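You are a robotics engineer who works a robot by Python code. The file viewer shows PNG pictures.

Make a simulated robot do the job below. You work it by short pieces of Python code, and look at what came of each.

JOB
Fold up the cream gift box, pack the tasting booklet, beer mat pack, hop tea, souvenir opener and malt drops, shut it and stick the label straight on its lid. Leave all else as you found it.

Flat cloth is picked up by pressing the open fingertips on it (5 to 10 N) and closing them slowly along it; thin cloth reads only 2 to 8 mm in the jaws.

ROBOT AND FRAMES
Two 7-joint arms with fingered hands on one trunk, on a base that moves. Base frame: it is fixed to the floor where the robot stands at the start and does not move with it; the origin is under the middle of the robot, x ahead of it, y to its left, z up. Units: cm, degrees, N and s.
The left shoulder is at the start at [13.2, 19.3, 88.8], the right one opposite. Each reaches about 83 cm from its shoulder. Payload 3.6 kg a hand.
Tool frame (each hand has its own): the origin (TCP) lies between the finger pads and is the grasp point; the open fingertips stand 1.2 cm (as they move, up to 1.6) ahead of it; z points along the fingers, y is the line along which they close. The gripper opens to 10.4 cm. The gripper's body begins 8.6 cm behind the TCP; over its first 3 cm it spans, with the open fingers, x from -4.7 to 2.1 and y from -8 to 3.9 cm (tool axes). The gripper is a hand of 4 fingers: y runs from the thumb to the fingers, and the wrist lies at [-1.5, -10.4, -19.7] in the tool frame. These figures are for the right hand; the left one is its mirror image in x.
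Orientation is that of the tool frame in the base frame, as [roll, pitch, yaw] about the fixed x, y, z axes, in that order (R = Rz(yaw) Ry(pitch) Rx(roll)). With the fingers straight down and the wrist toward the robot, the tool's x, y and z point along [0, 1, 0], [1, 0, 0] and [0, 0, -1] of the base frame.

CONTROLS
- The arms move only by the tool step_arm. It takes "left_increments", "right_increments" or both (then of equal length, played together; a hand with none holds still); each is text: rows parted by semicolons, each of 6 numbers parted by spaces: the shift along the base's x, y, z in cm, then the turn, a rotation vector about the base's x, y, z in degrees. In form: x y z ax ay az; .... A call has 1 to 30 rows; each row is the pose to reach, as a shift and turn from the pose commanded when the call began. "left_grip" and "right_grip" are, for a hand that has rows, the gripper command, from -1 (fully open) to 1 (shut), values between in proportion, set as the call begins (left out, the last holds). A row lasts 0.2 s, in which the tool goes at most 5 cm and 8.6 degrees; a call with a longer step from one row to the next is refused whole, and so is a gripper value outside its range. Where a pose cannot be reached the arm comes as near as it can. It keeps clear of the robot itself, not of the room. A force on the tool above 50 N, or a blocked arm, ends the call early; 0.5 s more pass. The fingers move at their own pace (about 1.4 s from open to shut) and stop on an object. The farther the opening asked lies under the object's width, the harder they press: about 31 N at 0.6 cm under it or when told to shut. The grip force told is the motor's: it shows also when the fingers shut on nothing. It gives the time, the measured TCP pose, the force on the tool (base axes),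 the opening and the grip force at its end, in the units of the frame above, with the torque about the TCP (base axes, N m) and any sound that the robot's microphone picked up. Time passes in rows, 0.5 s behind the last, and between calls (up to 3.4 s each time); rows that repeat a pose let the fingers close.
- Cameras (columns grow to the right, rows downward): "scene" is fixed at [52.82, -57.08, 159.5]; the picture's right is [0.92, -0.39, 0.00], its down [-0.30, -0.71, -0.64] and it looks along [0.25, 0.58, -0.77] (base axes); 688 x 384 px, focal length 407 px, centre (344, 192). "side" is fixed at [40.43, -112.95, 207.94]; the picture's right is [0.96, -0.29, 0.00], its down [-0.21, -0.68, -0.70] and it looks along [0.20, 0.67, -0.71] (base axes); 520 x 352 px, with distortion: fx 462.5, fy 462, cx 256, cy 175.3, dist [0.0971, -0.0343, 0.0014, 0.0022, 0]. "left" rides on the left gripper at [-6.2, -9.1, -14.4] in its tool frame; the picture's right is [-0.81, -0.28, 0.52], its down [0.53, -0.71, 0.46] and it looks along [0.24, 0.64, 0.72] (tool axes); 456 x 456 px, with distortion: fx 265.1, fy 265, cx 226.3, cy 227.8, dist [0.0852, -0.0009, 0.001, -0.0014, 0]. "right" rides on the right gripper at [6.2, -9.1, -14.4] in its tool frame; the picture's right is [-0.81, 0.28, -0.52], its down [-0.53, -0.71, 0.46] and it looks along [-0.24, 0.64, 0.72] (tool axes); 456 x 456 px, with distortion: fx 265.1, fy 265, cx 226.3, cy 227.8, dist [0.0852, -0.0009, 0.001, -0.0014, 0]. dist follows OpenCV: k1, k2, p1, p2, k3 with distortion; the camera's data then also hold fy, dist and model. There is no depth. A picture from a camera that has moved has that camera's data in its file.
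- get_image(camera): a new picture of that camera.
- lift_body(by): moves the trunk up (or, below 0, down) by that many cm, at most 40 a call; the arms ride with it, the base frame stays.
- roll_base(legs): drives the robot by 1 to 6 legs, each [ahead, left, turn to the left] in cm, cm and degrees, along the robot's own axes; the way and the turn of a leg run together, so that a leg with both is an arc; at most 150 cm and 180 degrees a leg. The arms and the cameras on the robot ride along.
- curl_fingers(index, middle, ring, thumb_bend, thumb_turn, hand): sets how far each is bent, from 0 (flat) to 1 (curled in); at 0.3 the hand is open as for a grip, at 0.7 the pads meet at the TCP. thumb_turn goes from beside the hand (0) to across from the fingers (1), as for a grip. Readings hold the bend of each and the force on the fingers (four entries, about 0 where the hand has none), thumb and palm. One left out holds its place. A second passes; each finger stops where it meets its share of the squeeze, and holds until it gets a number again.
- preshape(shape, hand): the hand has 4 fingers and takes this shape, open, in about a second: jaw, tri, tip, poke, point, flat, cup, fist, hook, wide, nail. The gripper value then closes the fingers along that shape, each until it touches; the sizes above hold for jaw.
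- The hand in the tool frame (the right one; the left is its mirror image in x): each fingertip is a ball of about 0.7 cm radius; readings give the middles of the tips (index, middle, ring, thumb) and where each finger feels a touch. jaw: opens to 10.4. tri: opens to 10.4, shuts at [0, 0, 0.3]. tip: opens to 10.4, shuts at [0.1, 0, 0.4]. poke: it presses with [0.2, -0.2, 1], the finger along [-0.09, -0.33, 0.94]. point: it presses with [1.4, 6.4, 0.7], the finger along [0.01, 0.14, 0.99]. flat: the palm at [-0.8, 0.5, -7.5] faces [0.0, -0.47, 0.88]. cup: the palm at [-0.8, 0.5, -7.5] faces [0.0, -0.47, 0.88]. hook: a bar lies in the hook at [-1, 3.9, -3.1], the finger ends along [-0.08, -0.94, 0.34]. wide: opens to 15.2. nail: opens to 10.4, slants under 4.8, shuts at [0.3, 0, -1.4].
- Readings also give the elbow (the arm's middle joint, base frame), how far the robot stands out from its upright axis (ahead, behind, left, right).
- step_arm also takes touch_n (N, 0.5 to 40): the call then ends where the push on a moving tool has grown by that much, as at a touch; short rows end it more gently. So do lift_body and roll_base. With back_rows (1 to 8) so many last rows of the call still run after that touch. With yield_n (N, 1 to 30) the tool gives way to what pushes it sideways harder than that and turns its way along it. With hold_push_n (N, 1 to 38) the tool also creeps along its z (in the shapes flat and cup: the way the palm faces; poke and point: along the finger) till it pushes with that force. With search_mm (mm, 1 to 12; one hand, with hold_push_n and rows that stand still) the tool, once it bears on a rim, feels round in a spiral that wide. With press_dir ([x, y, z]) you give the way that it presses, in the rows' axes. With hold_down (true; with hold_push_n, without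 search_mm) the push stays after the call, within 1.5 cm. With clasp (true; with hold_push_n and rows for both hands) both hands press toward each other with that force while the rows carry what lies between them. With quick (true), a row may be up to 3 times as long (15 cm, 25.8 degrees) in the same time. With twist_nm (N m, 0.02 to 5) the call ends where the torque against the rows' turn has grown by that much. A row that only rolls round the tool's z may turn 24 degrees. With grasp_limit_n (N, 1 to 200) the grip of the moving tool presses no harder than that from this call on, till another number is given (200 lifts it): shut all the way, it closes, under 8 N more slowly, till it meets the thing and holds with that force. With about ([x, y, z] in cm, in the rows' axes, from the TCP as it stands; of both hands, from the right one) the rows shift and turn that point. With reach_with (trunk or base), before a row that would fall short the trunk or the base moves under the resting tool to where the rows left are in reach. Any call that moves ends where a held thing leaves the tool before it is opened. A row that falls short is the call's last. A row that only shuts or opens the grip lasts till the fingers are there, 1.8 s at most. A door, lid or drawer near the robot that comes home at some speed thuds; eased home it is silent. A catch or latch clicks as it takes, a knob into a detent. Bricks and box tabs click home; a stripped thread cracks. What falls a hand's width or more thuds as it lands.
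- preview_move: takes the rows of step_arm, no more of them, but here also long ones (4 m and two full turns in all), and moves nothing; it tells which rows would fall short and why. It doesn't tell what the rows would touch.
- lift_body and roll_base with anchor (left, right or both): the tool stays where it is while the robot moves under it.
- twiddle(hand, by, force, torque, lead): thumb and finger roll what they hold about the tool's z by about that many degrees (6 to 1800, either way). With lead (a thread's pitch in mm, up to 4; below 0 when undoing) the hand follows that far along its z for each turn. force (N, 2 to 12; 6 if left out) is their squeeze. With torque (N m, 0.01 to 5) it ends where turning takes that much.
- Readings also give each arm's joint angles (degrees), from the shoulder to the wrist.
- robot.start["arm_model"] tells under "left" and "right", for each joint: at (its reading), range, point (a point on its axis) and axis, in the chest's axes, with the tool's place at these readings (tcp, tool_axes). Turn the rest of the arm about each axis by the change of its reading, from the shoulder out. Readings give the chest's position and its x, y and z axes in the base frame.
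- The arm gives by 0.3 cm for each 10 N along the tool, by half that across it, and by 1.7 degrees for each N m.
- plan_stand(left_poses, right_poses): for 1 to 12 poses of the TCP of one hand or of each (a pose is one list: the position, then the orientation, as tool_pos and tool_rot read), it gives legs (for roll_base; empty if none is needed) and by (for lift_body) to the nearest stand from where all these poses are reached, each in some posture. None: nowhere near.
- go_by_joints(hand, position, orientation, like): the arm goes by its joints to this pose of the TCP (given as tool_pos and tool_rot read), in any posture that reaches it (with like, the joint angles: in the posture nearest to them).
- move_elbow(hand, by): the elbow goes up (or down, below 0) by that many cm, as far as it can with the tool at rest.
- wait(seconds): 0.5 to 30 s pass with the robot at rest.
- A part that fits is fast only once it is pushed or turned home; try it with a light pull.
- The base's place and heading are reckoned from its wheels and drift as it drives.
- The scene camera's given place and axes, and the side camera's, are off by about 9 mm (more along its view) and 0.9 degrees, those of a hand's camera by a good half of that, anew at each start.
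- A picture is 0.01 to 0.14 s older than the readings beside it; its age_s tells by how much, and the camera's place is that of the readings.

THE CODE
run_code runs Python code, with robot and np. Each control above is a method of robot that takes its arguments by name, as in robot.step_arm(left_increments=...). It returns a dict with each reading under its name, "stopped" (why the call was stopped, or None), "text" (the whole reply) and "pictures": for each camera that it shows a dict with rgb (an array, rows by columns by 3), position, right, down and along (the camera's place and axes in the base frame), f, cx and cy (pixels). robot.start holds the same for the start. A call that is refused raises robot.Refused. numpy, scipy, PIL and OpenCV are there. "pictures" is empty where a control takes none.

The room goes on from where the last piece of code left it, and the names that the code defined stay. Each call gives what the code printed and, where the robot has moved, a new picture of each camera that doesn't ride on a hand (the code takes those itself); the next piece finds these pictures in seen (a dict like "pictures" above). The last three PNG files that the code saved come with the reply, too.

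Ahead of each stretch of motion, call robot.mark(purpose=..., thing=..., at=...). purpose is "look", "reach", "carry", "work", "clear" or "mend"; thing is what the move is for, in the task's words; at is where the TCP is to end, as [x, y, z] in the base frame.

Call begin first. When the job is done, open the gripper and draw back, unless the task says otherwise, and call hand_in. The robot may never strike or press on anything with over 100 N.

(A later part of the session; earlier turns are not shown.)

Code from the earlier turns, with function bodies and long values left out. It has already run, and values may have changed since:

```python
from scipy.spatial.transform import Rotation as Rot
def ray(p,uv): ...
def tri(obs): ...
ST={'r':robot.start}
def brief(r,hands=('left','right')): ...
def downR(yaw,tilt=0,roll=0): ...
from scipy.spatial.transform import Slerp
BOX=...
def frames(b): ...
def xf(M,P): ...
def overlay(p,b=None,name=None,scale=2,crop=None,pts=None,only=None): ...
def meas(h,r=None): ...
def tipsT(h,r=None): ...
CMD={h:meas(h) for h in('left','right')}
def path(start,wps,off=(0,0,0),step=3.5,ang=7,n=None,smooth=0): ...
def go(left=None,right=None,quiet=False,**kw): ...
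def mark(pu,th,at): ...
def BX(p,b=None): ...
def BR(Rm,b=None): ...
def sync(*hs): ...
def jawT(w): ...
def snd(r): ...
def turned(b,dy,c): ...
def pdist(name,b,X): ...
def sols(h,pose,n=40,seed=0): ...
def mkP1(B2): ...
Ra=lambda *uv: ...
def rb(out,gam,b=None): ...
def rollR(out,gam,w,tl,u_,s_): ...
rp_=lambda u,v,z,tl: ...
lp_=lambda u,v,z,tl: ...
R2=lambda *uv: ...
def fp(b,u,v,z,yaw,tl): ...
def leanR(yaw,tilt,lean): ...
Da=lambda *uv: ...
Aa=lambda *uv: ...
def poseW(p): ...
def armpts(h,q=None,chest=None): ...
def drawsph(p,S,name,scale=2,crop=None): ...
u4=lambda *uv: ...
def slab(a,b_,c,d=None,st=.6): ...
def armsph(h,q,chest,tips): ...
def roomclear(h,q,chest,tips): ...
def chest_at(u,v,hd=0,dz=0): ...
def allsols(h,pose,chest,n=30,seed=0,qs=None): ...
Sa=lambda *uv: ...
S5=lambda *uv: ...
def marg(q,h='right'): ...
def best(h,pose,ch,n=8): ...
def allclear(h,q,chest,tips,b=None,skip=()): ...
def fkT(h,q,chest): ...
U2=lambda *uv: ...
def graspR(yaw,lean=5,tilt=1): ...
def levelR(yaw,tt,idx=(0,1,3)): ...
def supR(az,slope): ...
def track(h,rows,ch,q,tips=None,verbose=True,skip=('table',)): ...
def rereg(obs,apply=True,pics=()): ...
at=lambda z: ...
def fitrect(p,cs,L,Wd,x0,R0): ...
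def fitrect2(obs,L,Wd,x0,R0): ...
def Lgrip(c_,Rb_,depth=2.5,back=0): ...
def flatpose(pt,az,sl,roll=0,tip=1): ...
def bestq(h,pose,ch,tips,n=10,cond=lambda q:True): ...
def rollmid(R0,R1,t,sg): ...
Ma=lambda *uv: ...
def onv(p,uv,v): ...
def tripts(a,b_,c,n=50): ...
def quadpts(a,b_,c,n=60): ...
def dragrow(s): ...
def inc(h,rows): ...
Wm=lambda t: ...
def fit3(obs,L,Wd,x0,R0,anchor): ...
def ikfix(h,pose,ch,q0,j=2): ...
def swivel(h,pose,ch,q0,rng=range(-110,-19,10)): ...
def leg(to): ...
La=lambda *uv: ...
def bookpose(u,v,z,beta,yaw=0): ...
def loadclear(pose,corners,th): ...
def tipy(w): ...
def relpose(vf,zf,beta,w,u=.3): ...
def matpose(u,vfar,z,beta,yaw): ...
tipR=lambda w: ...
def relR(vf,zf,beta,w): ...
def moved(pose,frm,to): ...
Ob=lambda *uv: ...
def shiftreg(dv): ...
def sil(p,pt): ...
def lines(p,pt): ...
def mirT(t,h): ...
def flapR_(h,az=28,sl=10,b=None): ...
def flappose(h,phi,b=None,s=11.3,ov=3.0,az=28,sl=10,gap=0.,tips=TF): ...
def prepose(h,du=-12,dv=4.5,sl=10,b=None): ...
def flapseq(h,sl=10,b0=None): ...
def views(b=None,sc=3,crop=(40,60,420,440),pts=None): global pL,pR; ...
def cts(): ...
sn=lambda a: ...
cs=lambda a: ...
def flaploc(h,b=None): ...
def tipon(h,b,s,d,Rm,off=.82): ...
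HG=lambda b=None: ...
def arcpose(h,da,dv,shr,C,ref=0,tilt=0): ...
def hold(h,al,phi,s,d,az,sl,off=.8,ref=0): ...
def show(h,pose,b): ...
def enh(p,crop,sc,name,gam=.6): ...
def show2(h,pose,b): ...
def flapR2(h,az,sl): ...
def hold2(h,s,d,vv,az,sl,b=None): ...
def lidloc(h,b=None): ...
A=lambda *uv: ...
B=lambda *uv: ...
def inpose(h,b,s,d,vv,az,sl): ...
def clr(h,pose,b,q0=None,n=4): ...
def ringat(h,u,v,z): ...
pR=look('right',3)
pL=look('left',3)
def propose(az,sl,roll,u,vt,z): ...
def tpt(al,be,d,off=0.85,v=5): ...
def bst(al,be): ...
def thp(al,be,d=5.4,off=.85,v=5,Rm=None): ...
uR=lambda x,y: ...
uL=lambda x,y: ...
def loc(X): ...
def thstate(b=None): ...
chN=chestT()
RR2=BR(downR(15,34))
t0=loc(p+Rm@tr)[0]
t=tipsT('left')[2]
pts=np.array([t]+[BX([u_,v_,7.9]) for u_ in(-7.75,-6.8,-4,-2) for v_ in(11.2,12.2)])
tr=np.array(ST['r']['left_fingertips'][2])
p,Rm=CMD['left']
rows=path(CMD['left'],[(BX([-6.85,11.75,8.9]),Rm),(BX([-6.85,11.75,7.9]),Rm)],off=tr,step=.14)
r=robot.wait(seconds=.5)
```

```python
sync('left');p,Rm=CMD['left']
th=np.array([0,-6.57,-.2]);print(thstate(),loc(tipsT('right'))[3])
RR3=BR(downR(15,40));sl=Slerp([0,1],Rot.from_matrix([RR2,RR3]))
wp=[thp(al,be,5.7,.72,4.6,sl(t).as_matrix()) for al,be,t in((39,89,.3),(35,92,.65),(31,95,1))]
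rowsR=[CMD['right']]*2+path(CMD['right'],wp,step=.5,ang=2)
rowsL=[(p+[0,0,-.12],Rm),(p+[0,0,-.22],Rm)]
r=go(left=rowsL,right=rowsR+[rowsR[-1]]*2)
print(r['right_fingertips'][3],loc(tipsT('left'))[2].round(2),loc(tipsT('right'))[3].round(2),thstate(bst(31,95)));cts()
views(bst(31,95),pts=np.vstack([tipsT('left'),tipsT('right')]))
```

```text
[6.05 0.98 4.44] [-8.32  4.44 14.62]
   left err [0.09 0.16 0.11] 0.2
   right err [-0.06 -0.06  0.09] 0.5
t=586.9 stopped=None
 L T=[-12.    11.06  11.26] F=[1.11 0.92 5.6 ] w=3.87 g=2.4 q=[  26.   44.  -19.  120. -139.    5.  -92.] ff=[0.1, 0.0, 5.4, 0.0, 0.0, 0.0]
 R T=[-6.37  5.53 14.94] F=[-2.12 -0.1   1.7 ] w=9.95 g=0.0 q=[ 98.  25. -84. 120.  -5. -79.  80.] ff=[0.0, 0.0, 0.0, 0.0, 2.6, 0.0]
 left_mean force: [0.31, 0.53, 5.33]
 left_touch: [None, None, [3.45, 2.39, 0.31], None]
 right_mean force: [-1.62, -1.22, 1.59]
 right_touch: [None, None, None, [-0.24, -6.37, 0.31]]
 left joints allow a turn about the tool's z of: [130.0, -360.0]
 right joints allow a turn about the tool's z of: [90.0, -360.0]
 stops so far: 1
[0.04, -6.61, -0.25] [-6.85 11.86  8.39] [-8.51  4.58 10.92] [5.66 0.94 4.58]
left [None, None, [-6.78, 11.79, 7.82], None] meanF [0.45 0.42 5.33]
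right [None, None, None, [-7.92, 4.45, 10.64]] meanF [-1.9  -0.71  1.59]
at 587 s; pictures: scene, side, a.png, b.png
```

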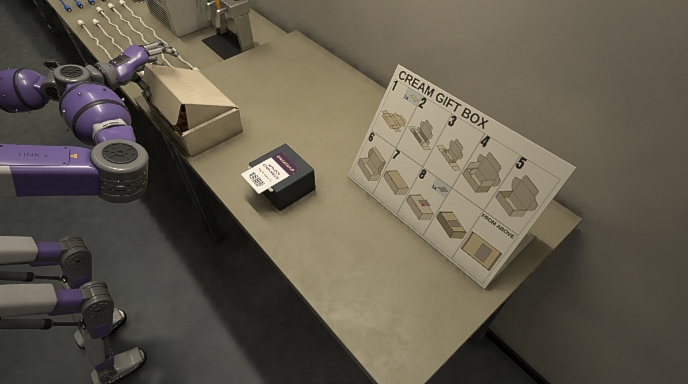

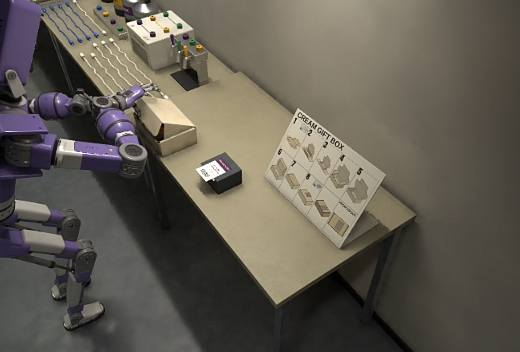

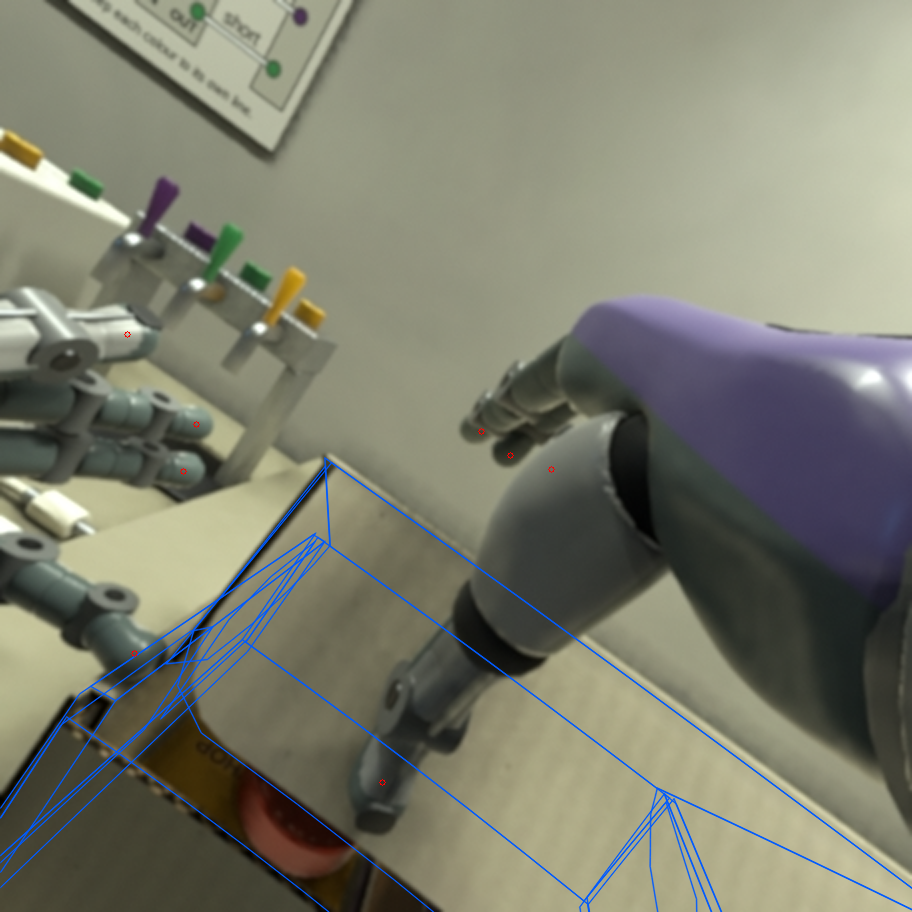

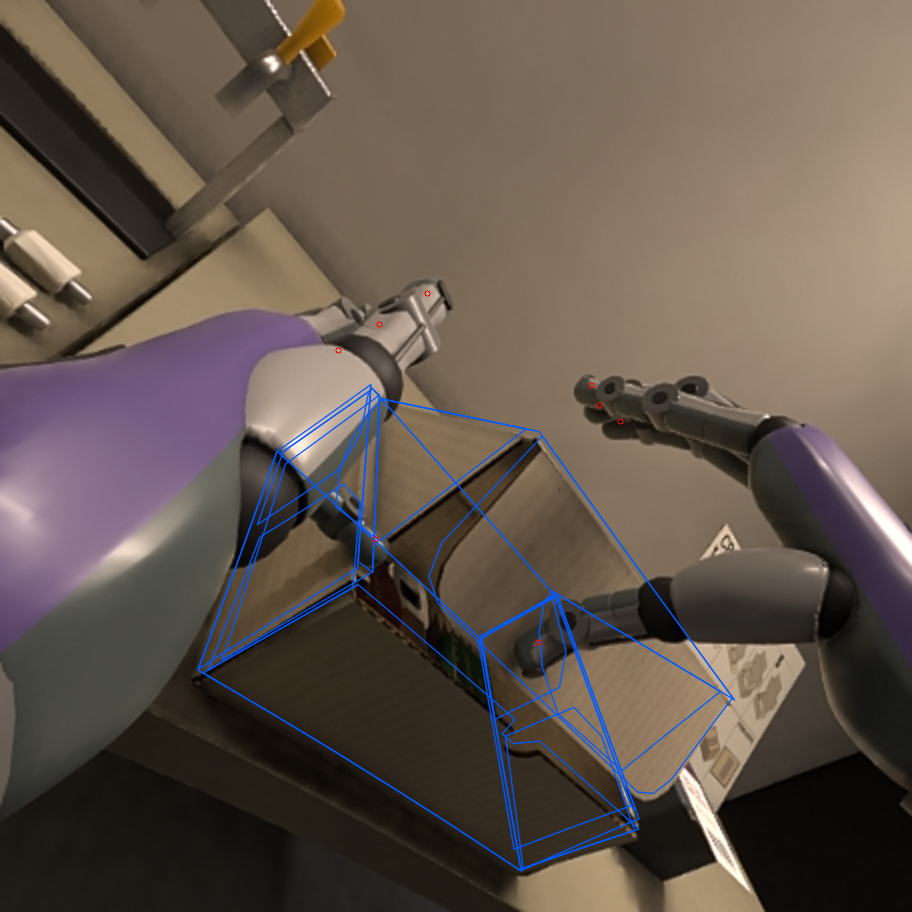

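```python
enh(pL,(160,200,390,440),5,'a.png',.6)
enh(pR,(0,215,330,456),4,'b.png',.7)
```

```text
at 587 s; pictures: a.png, b.png
```

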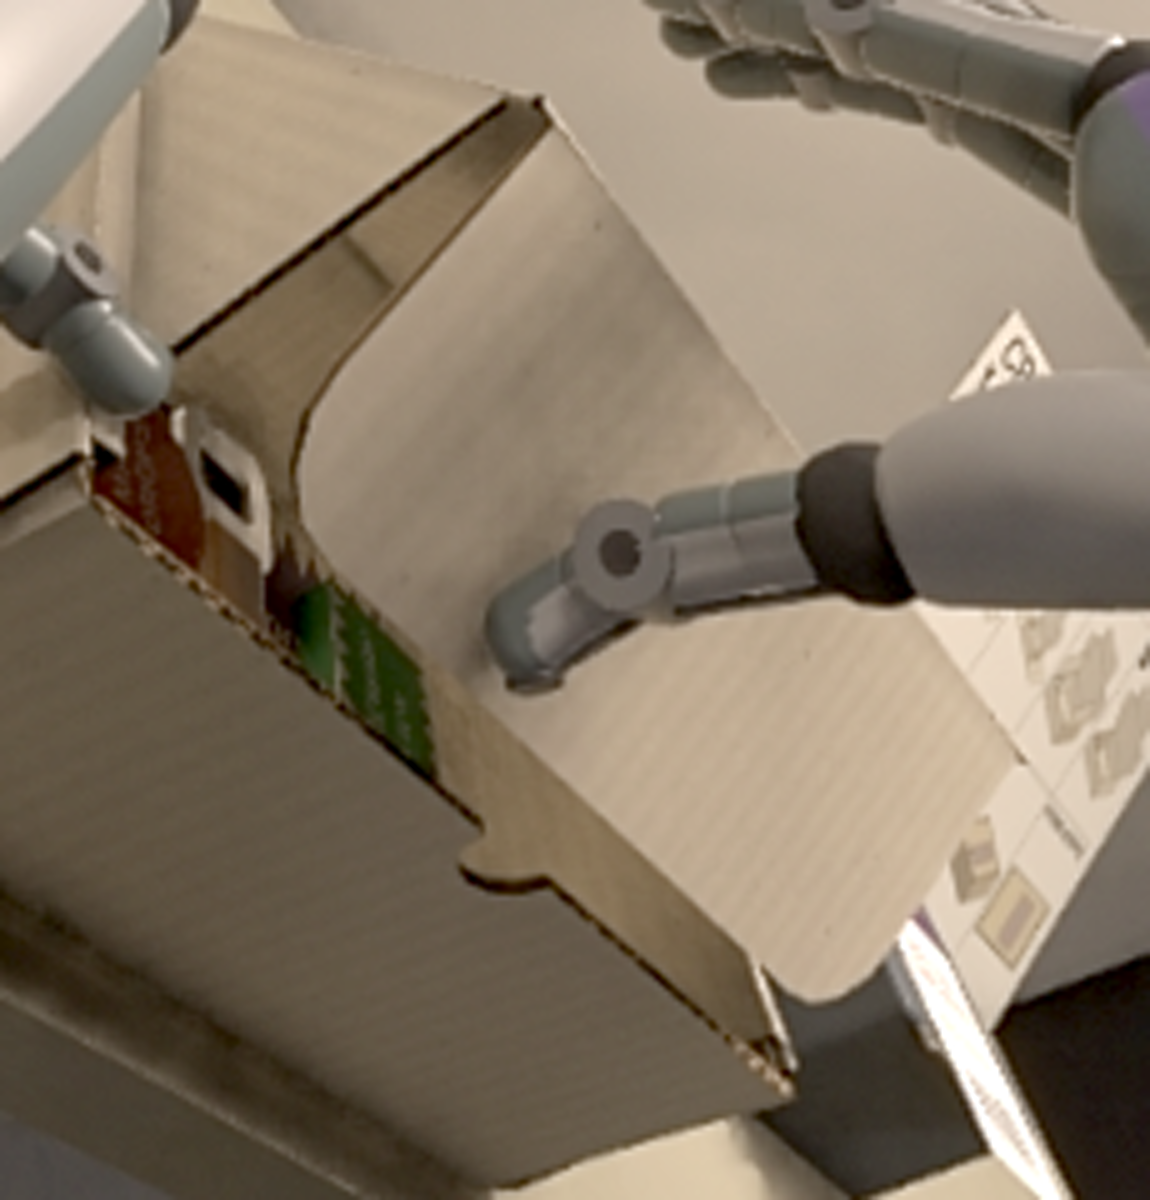

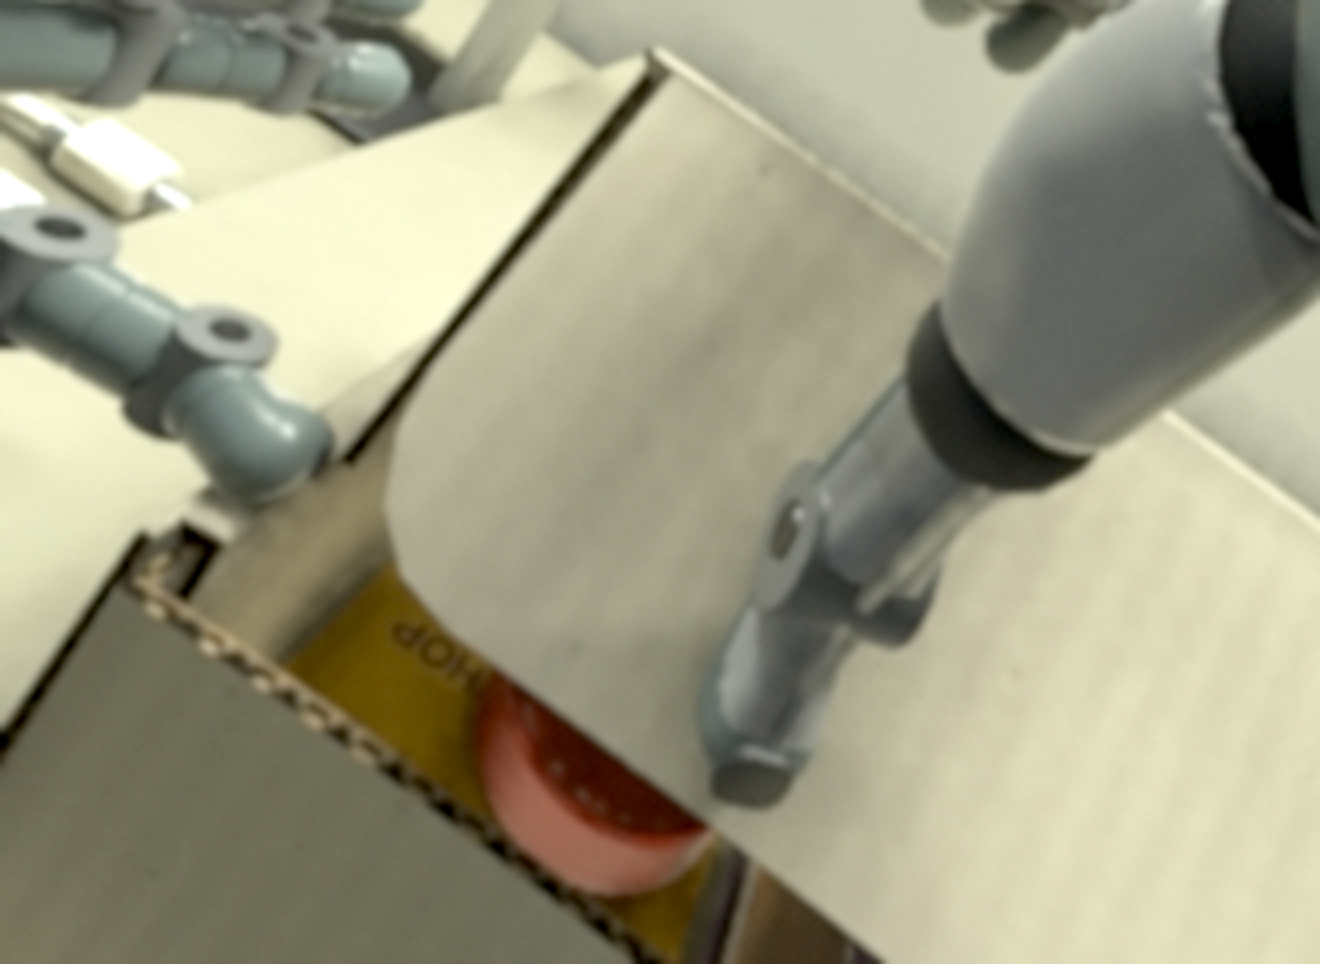

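```python
zL=lambda x,y:np.array([(x+.5)/5-.5+160,(y+.5)/5-.5+200]);zR=lambda x,y:np.array([(x+.5)/4-.5,(y+.5)/4-.5+215])
def onv(p,px,v):
    o=loc(p['position'])[0];d=frames(BOX)['base'][:3,:3].T@np.array(ray(p,px)).reshape(-1)[-3:];return (o+d*(v-o[1])/d[1]).round(2)
for nm,a,b_,v in(('wallL',(95,492),(140,590),11.8),('tuck89',(302,530),(402,580),8.9),('tuck101',(295,470),(385,505),10.1),('lidL',(540,100),(655,55),10.95)):
    try:
        X=tri([(pL,zL(*a)),(pR,zR(*b_))])
    except Exception as e:
        X=tri([pL,pR],[zL(*a),zR(*b_)])
    X=X[0] if isinstance(X,tuple) else X
    print(nm,loc(X).round(2),onv(pL,zL(*a),v),onv(pR,zR(*b_),v))
for nm,a,v in(('wallR',(792,1090),-11.8),('tuck-89',(778,980),-8.9),('tuck-101',(818,1002),-10.1),('lidR',(1024,762),-10.95),('notchR',(552,882),-1.1),('notchL',(486,828),1.1)):print(nm,onv(pL,zL(*a),v))
```

```text
wallL [[-8.79 11.56  7.48]] [-9.23 11.8   7.65] [-8.09 11.8   6.91]
tuck89 [[-8.73  9.01  9.32]] [-8.82  8.9   9.11] [-9.72  8.9  10.5 ]
tuck101 [[-8.43  9.76  9.75]] [-8.98 10.1   9.83] [-6.79 10.1   8.62]
lidL [[-5.3  10.83 15.5 ]] [-5.58 10.95 15.36] [-4.89 10.95 15.57]
wallR [ -8.87 -11.8    7.38]
tuck-89 [-8.28 -8.9   8.72]
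tuck-101 [ -8.37 -10.1    9.05]
lidR [ -5.34 -10.95  15.24]
notchR [-9.11 -1.1   7.52]
notchL [-9.09  1.1   7.46]
at 587 s; pictures: none, as the robot has not moved
```

```python
print(ST['r']['right_bend'],loc(tipsT('right')).round(2))
BOX.update(front=84.5,lid=180-90.9-31,tuck=93)
p,Rm=meas('right')
def lidh(X,al):
    L=xf(np.linalg.inv(frames(bst(al,93))['lid']),X);return np.c_[L[:,0]-15.8,-L[:,2],L[:,1]].round(2)
for b_,y,z in((.47,3.6,.35),(.55,2.6,.3),(.6,2.0,.25),(.65,1.4,.2),(.7,.75,.1)):
    T=np.array([[.6,y,z+.2],[-1.1,y,z+.2],[-2.75,y,z-.15]]);X=p+T@Rm.T
    print(b_,loc(X).round(1).tolist(),lidh(X,31).tolist(),lidh(X+[.1,0,-2.1],24.7)[:,1])
```

```text
[0.3, 0.3, 0.3, 0.14, 0.97] [[ 1.01  7.64 18.47]
 [ 1.52  6.06 18.34]
 [ 1.73  4.31 18.81]
 [-8.51  4.58 10.92]]
0.47 [[-0.6, 7.2, 16.8], [-0.1, 5.6, 16.8], [0.1, 4.0, 17.1]] [[12.05, 3.43, 7.25], [11.68, 3.65, 5.6], [11.64, 3.98, 3.95]] [2.86 3.04 3.37]
0.55 [[-1.3, 7.0, 16.2], [-0.9, 5.4, 16.2], [-0.7, 3.7, 16.5]] [[12.41, 2.51, 7.04], [12.03, 2.73, 5.4], [12.0, 3.07, 3.75]] [1.99 2.17 2.5 ]
0.6 [[-1.8, 6.9, 15.9], [-1.4, 5.3, 15.9], [-1.2, 3.6, 16.1]] [[12.64, 1.97, 6.92], [12.27, 2.19, 5.27], [12.23, 2.53, 3.62]] [1.48 1.66 1.99]
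0.65 [[-2.3, 6.8, 15.5], [-1.9, 5.1, 15.5], [-1.6, 3.5, 15.8]] [[12.87, 1.43, 6.79], [12.5, 1.65, 5.15], [12.46, 1.99, 3.5]] [0.97 1.15 1.47]
0.7 [[-2.8, 6.6, 15.2], [-2.4, 5.0, 15.2], [-2.2, 3.4, 15.5]] [[13.17, 0.86, 6.65], [12.79, 1.08, 5.0], [12.75, 1.42, 3.35]] [0.43 0.61 0.94]
at 587 s; pictures: none, as the robot has not moved
```

```python
r=robot.curl_fingers(index=.65,middle=.66,ring=.68,hand='right');brief(r)
print(r['right_bend'],r['right_fingertips']);print(loc(tipsT('right')).round(2),lidh(tipsT('right')[:3],31));cts()
views(BOX,pts=np.vstack([tipsT('left'),tipsT('right')]))
```

```text
t=588.3 stopped=None
 L T=[-11.98  11.06  11.26] F=[0.14 0.48 5.  ] w=3.87 g=2.7 q=[  26.   44.  -19.  120. -139.    5.  -92.] ff=[0.0, 0.0, 5.6, 0.0, 0.0, 0.1]
 R T=[-6.18  5.59 14.87] F=[0.4 0.3 0.4] w=5.72 g=2.5 q=[ 98.  25. -84. 120.  -6. -79.  80.] ff=[1.8, 0.9, 0.0, 0.1, 2.3, 0.0]
 left_mean force: [0.04, 0.47, 5.44]
 left_touch: [None, None, [3.4, 2.45, 0.29], None]
 right_mean force: [-1.42, -1.6, 1.3]
 right_touch: [[0.67, 1.05, 0.62], [-0.98, 0.77, 0.62], None, [-0.22, -5.37, 0.67]]
 stops so far: 1
[0.63, 0.65, 0.68, 0.38, 1.0] [[0.58, 1.53, 0.49], [-1.07, 1.33, 0.48], [-2.8, 1.14, -0.06], [-0.09, -5.67, 0.01]]
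[[-1.94  6.87 15.47]
 [-1.67  5.24 15.35]
 [-1.71  3.44 15.64]
 [-7.42  4.73 11.24]] [[12.54  1.56  6.87]
 [12.25  1.6   5.24]
 [12.43  1.83  3.44]]
left [None, None, [-6.71, 11.83, 7.87], None] meanF [0.17 0.44 5.44]
right [[-2.24, 6.89, 15.06], [-2.02, 5.24, 14.88], None, [-6.76, 4.78, 10.92]] meanF [-1.82 -1.13  1.3 ]
at 589 s; pictures: scene, side, a.png, b.png
```

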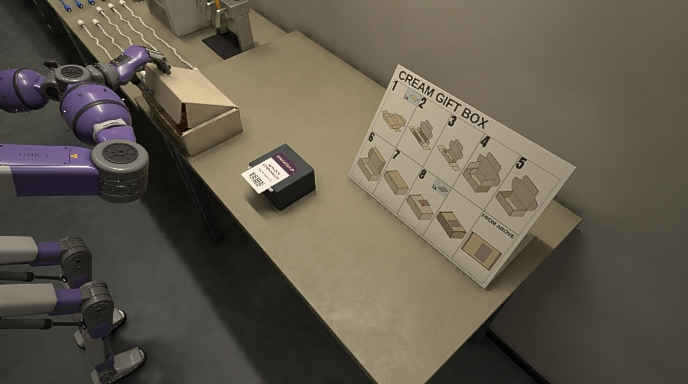

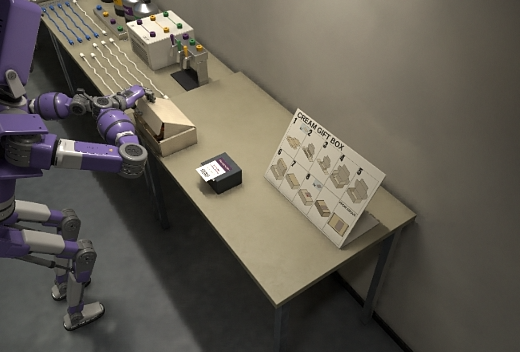

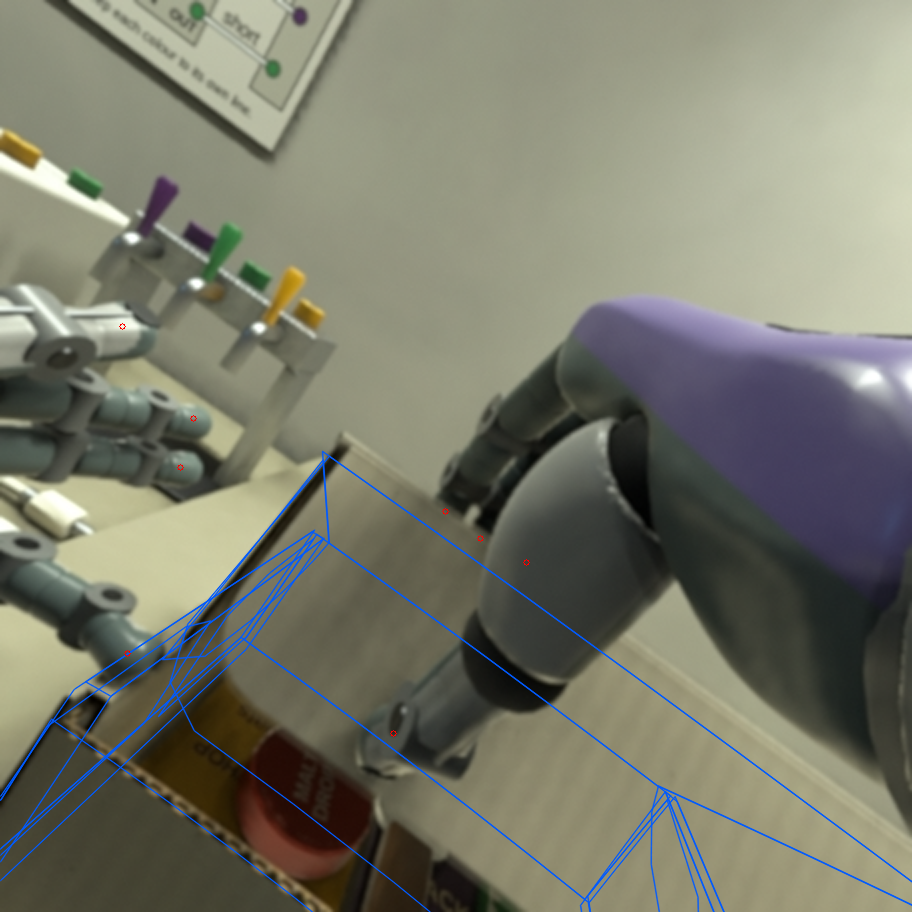

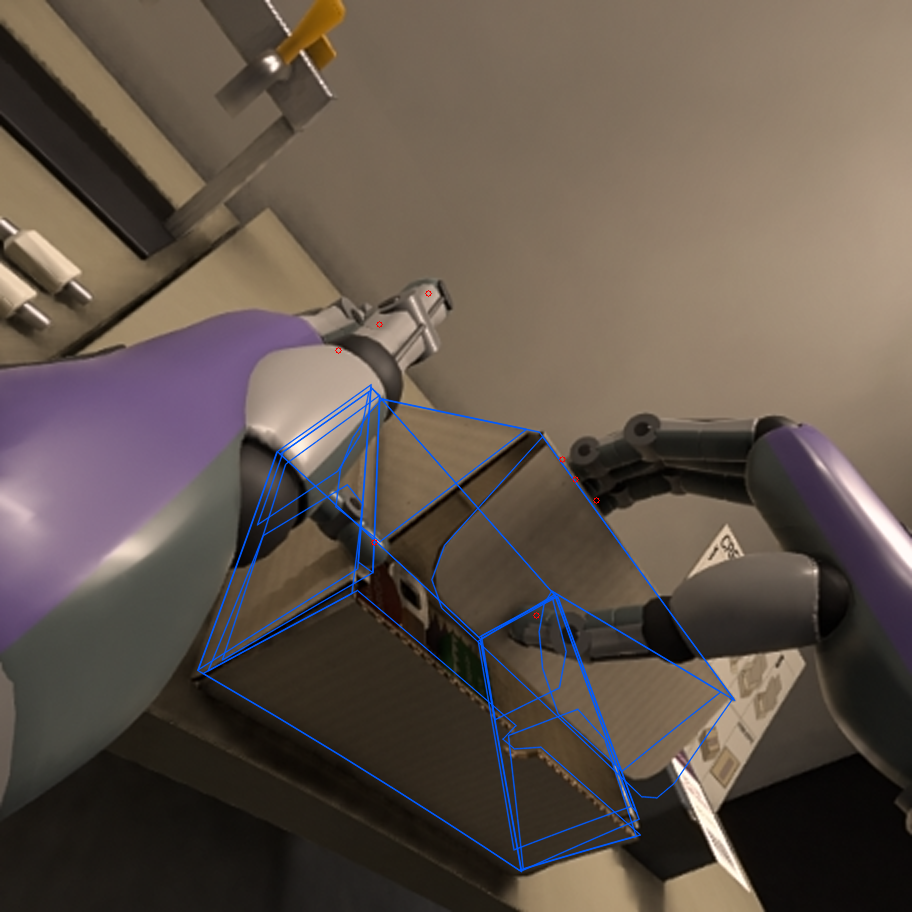

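```python
p,Rm=CMD['right'];Rb_=frames(BOX)['base'][:3,:3]
rows=path(CMD['right'],[(p+Rb_@[-.3,0,-1.0],Rm),(p+Rb_@[-.5,0,-2.2],Rm)],step=.4)
r=go(right=rows+[rows[-1]],touch_n=7)
print(r['right_bend'],r['right_fingertips']);print(loc(tipsT('right')).round(2),lidh(tipsT('right')[:3],23));cts()
views(bst(23,97),pts=np.vstack([tipsT('left'),tipsT('right')]))
enh(pL,(160,200,390,440),4,'c.png',.6)
```

```text
right err [-0.13 -0.01  0.05] 0.4
t=590.5 stopped=stopped in row 7 (right hand): the held thing left the tool; the commanded pose is now the measured one
 L T=[-11.99  10.99  11.32] F=[-0.02 -0.41  2.2 ] w=3.87 g=1.5 q=[  26.   44.  -19.  120. -139.    5.  -92.] ff=[0.1, 0.0, 2.5, 0.0, 0.0, 0.0]
 R T=[-6.94  5.59 12.7 ] F=[-1.87  1.08  1.1 ] w=5.52 g=0.6 q=[ 96.  25. -86. 120.  -9. -79.  82.] ff=[0.0, 0.0, 0.0, 0.0, 2.7, 0.0]
 left_touch: [None, None, [3.51, 2.27, 0.15], None]
 right_touch: [None, None, None, [-0.06, -5.22, 0.64]]
 right joints allow a turn about the tool's z of: [90.0, -350.0]
 stops so far: 1
 stopped in row 7 (right hand): the held thing left the tool; the commanded pose is now the measured one
[0.64, 0.66, 0.68, 0.38, 1.0] [[0.62, 1.48, 0.57], [-1.09, 1.32, 0.41], [-2.7, 0.96, 0.09], [0.06, -5.59, 0.12]]
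[[-2.7   6.91 13.21]
 [-2.48  5.2  13.23]
 [-2.53  3.52 13.24]
 [-8.09  4.91  9.04]] [[12.02  0.92  6.91]
 [11.82  1.02  5.2 ]
 [11.88  1.01  3.52]]
left [None, None, [-6.92, 11.83, 7.82], None] meanF [-0.02 -0.41  2.2 ]
right [None, None, None, [-7.46, 4.95, 8.87]] meanF [-1.87  1.08  1.1 ]
at 591 s; pictures: scene, side, a.png, b.png, c.png
```

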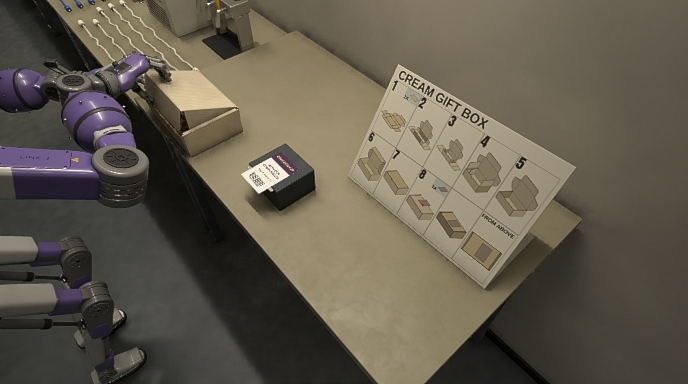

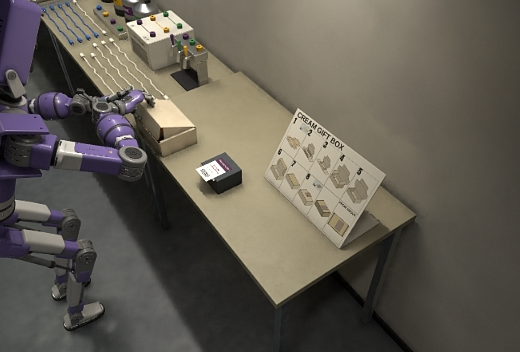

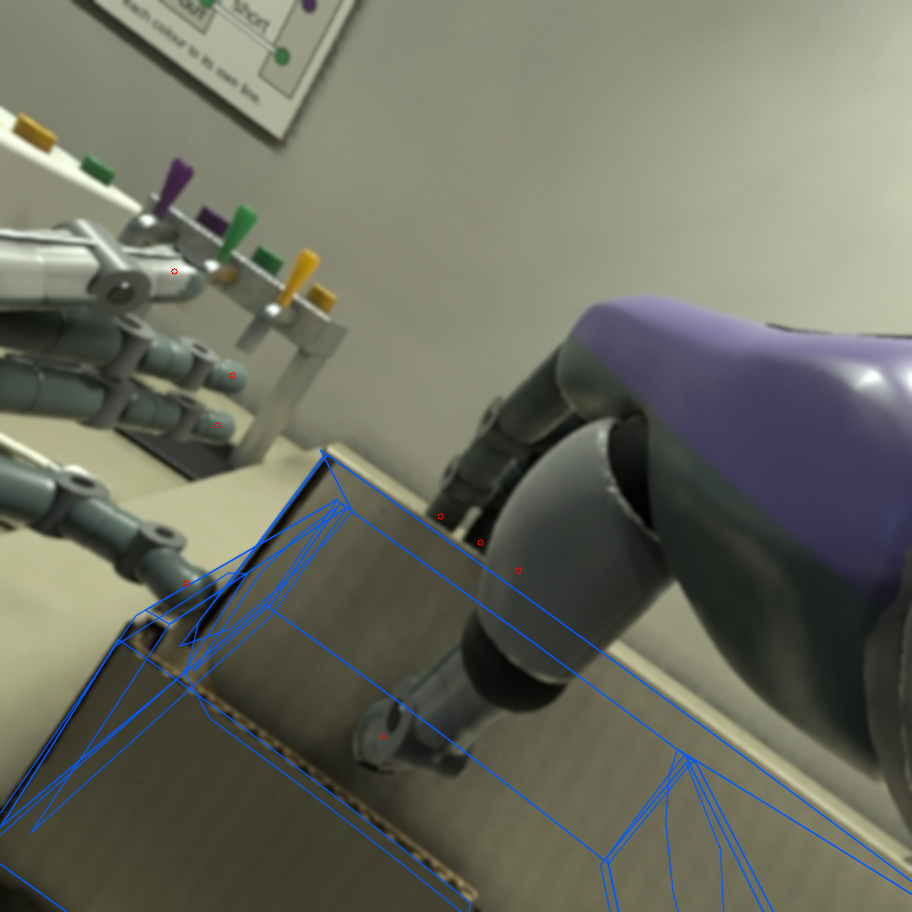

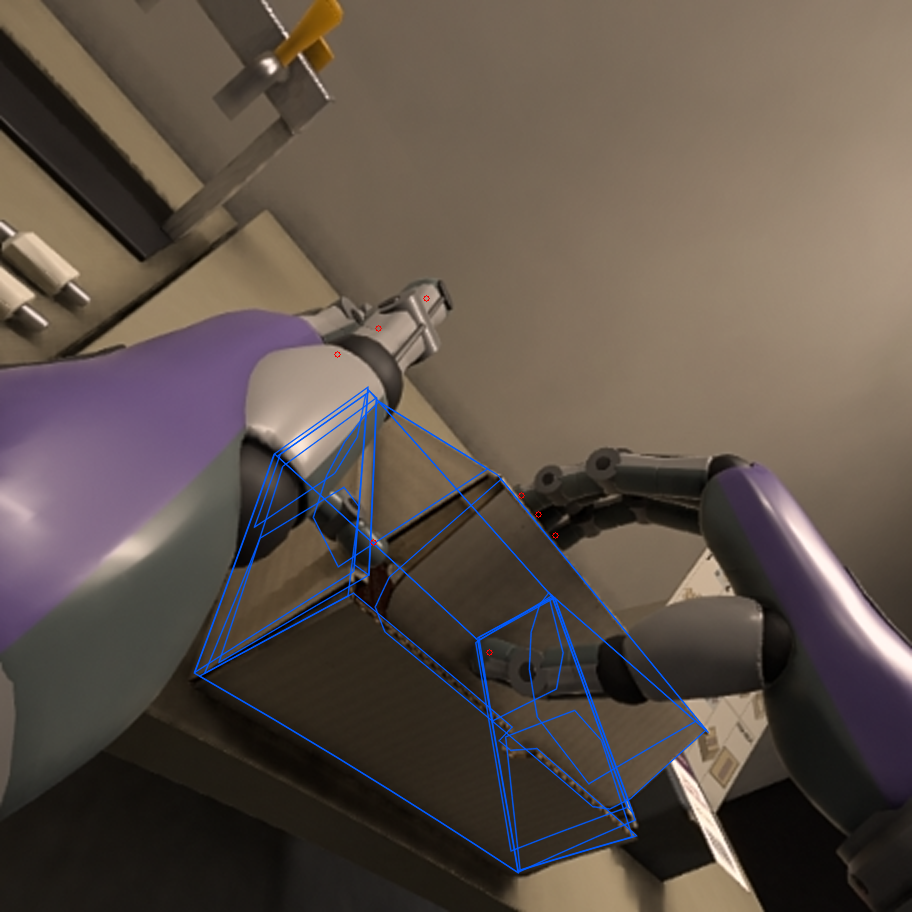

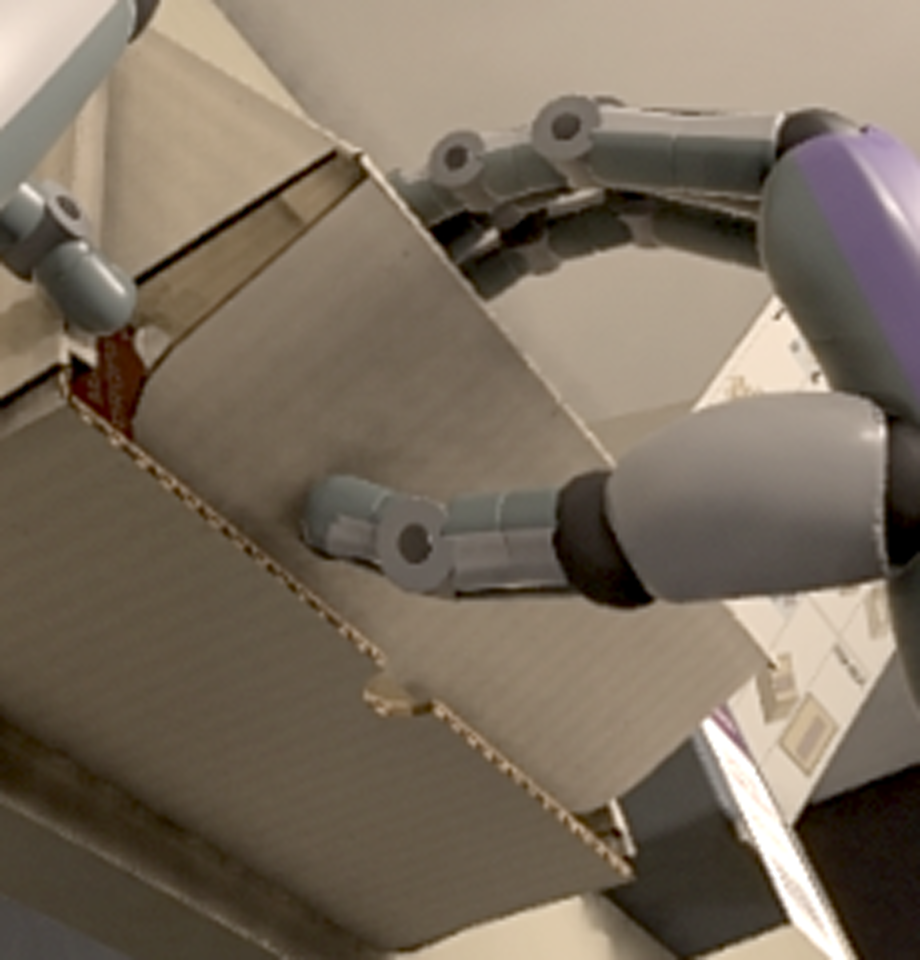

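```python
sync('right');CMD['right']=meas('right')
thc=np.array([0.06,-5.55,.12])
wp=[(BX([-8.3,4.9,9.1]),BR(downR(15,30))),(BX([-9.6,4.7,9.25]),BR(downR(15,20))),(BX([-10.6,4.4,8.9]),BR(downR(13,12)))]
rowsR=path(CMD['right'],wp,off=thc,step=.6,ang=2.6)
ti=np.array([.62,1.45,.55])
for p,Rm in rowsR:print(loc(p+Rm@ti).round(2),loc(p+Rm@thc).round(2))
q=track('right',rowsR,chN,np.array(ST['r']['right_joint angles']),None,verbose=False)
p,Rm=CMD['left']
n=len(rowsR);rowsL=[(p,Rm)]*6+path((p,Rm),[(p+[0,.1,.7],Rm),(p+Rb_@[-.5,2.2,1.2],Rm)],n=n-6)
r=go(left=rowsL,right=rowsR,touch_n=10);snd(r)
print(r['right_bend'],r['right_fingertips']);print(loc(tipsT('right')).round(2),lidh(tipsT('right')[:3],7));cts()
views(bst(7,85),pts=np.vstack([tipsT('left'),tipsT('right')]))
```

```text
[[-2.62  6.95 12.96]] [[-8.12  4.92  9.07]]
[[-2.53  6.99 12.71]] [[-8.19  4.91  9.08]]
[[-2.44  7.03 12.45]] [[-8.25  4.9   9.09]]
[[-2.42  7.06 12.18]] [[-8.36  4.89  9.11]]
[[-2.62  7.05 11.94]] [[-8.69  4.84  9.15]]
[[-2.84  7.03 11.69]] [[-9.02  4.79  9.18]]
[[-3.07  7.   11.44]] [[-9.35  4.74  9.22]]
[[-3.3   6.95 11.14]] [[-9.68  4.68  9.22]]
[[-3.51  6.8  10.74]] [[-9.98  4.58  9.12]]
[[-3.73  6.66 10.34]] [[-10.29   4.49   9.01]]
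[[-3.97  6.51  9.93]] [[-10.6   4.4   8.9]]
   10 [-8.3  5.2 10.2] [102.  20. -78. 111.  28. -85.  71.]  
   left err [0.16 0.03 0.04] 0.2
   right err [ 0.08 -0.01  0.2 ] 0.1
t=593.4 stopped=None
 L T=[-12.4   13.14  12.39] F=[-0.28 -0.23  0.3 ] w=3.87 g=0.0 q=[  24.   50.  -16.  121. -136.    2.  -90.] ff=[0.0, 0.0, 0.1, 0.1, 0.0, 0.0]
 R T=[-8.19  5.24 10.37] F=[0.45 0.81 2.6 ] w=5.45 g=0.7 q=[101.  21. -78. 112.  28. -85.  71.] ff=[2.4, 0.0, 0.1, 0.0, 0.0, 0.0]
 right_touch: [[1.01, 1.4, 1.14], None, None, None]
 left joints allow a turn about the tool's z of: [130.0, -360.0]
 right joints allow a turn about the tool's z of: [110.0, -210.0]
 stops so far: 1
[]
[0.64, 0.63, 0.68, 0.38, 1.0] [[0.58, 1.39, 0.37], [-1.22, 1.59, 0.43], [-2.7, 0.96, 0.09], [-0.02, -5.45, 0.11]]
[[ -3.97   6.43  10.3 ]
 [ -3.36   4.73  10.28]
 [ -3.7    3.13  10.48]
 [-10.4    4.34   9.12]] [[12.21  1.15  6.43]
 [11.6   1.21  4.73]
 [11.96  1.36  3.13]]
left [] meanF [-0.28 -0.23  0.3 ]
right [[-3.9, 6.89, 9.55], None, None, None] meanF [0.45 0.81 2.6 ]
at 593 s; pictures: scene, side, a.png, b.png
```

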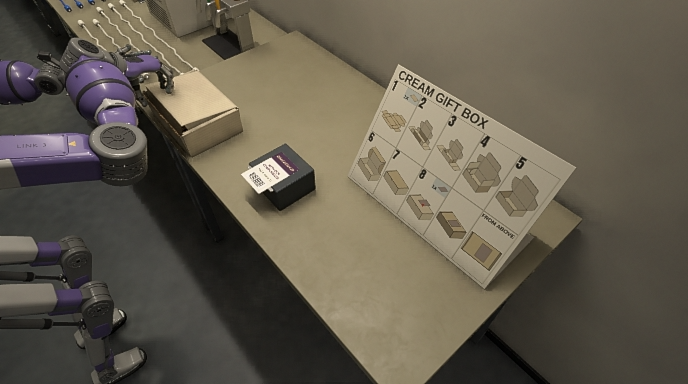

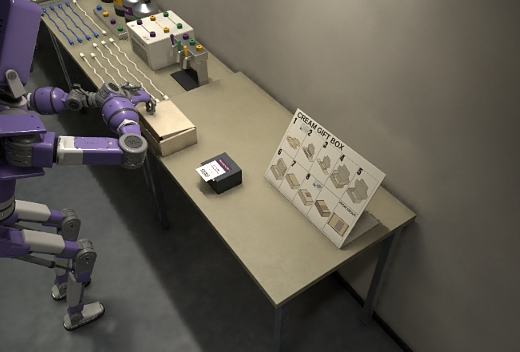

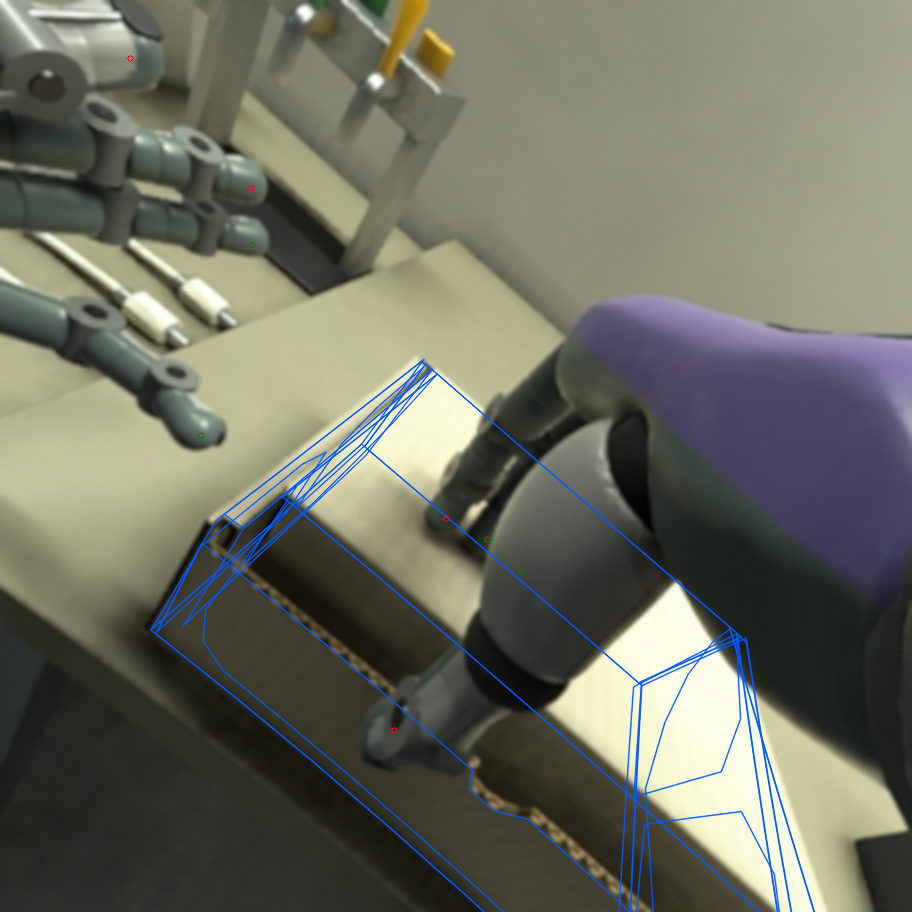

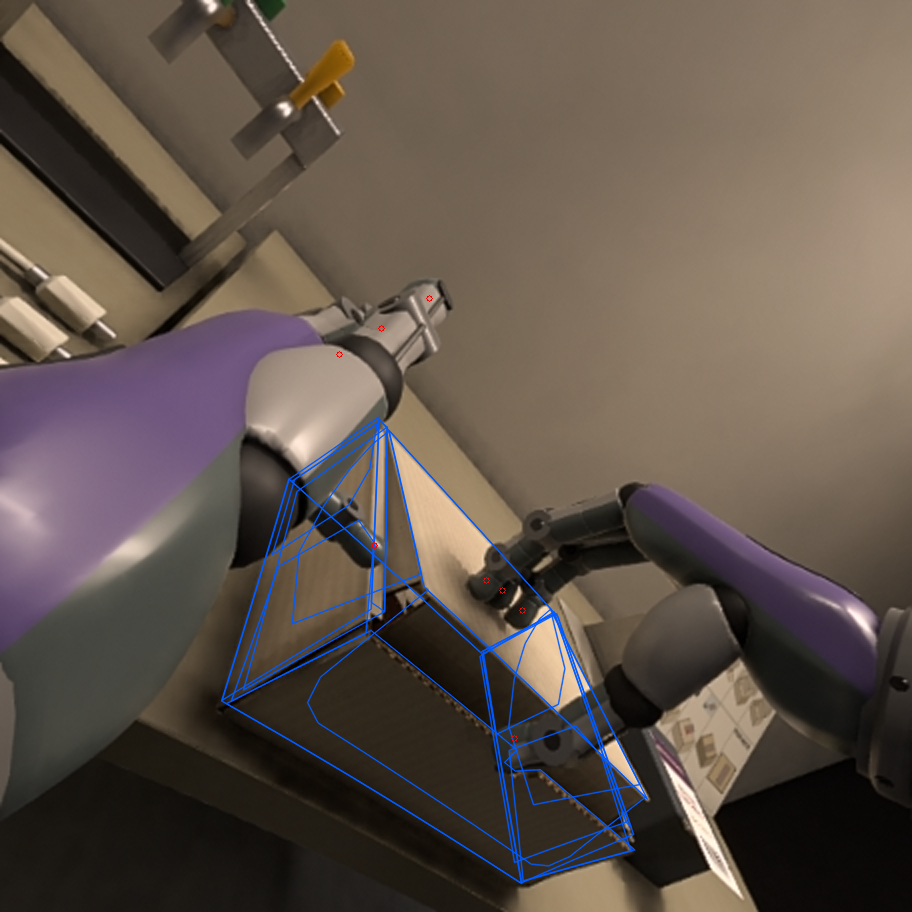

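```python
p,Rm=CMD['right']
rows=path(CMD['right'],[(p+Rb_@[-.15,-.3,-2.3],Rm)],step=.2)
mark('work','cream gift box (press the lid shut)',rows[-1][0])
r=go(right=rows,touch_n=8);snd(r)
print(r['right_bend'],r['right_fingertips']);print(loc(tipsT('right')).round(2),lidh(tipsT('right')[:3],0));cts()
views(bst(0,85),pts=np.vstack([tipsT('left'),tipsT('right')]))
enh(pL,(100,190,340,456),4,'c.png',.6)
```

```text
right err [ 0.08 -0.04  0.5 ] 0.2
t=596.9 stopped=stopped in row 12 (right hand): the force on the tool changed by as much as was asked; the commanded pose now lies on the row's line, as far along as the tool got
 L T=[-12.4   13.1   12.38] F=[-0.37 -0.2   0.3 ] w=3.87 g=0.0 q=[  24.   50.  -16.  121. -136.    3.  -90.] ff=[0.2, 0.1, 0.0, 0.0, 0.0, 0.0]
 R T=[-8.35  4.91  8.37] F=[ 0.49 -1.5   0.9 ] w=5.37 g=0.9 q=[100.  22. -80. 111.  26. -83.  72.] ff=[0.2, 1.3, 0.0, 0.1, 0.0, 0.1]
 right_touch: [None, [-1.11, 1.02, 1.21], None, None]
 right joints allow a turn about the tool's z of: [110.0, -220.0]
 stops so far: 1
 stopped in row 12 (right hand): the force on the tool changed by as much as was asked; the commanded pose now lies on the row's line, as far along as the tool got
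[]
[0.65, 0.66, 0.68, 0.38, 1.0] [[0.58, 1.39, 0.37], [-1.12, 1.31, 0.35], [-2.7, 0.96, 0.09], [-0.02, -5.45, 0.11]]
[[ -4.12   6.1    8.3 ]
 [ -3.82   4.43   8.3 ]
 [ -3.86   2.8    8.48]
 [-10.56   4.01   7.11]] [[12.13  0.63  6.1 ]
 [11.83  0.64  4.43]
 [11.87  0.82  2.8 ]]
left [] meanF [-0.37 -0.2   0.3 ]
right [None, [-3.92, 4.41, 7.4], None, None] meanF [ 0.49 -1.5   0.9 ]
at 597 s; pictures: scene, side, a.png, b.png, c.png
```

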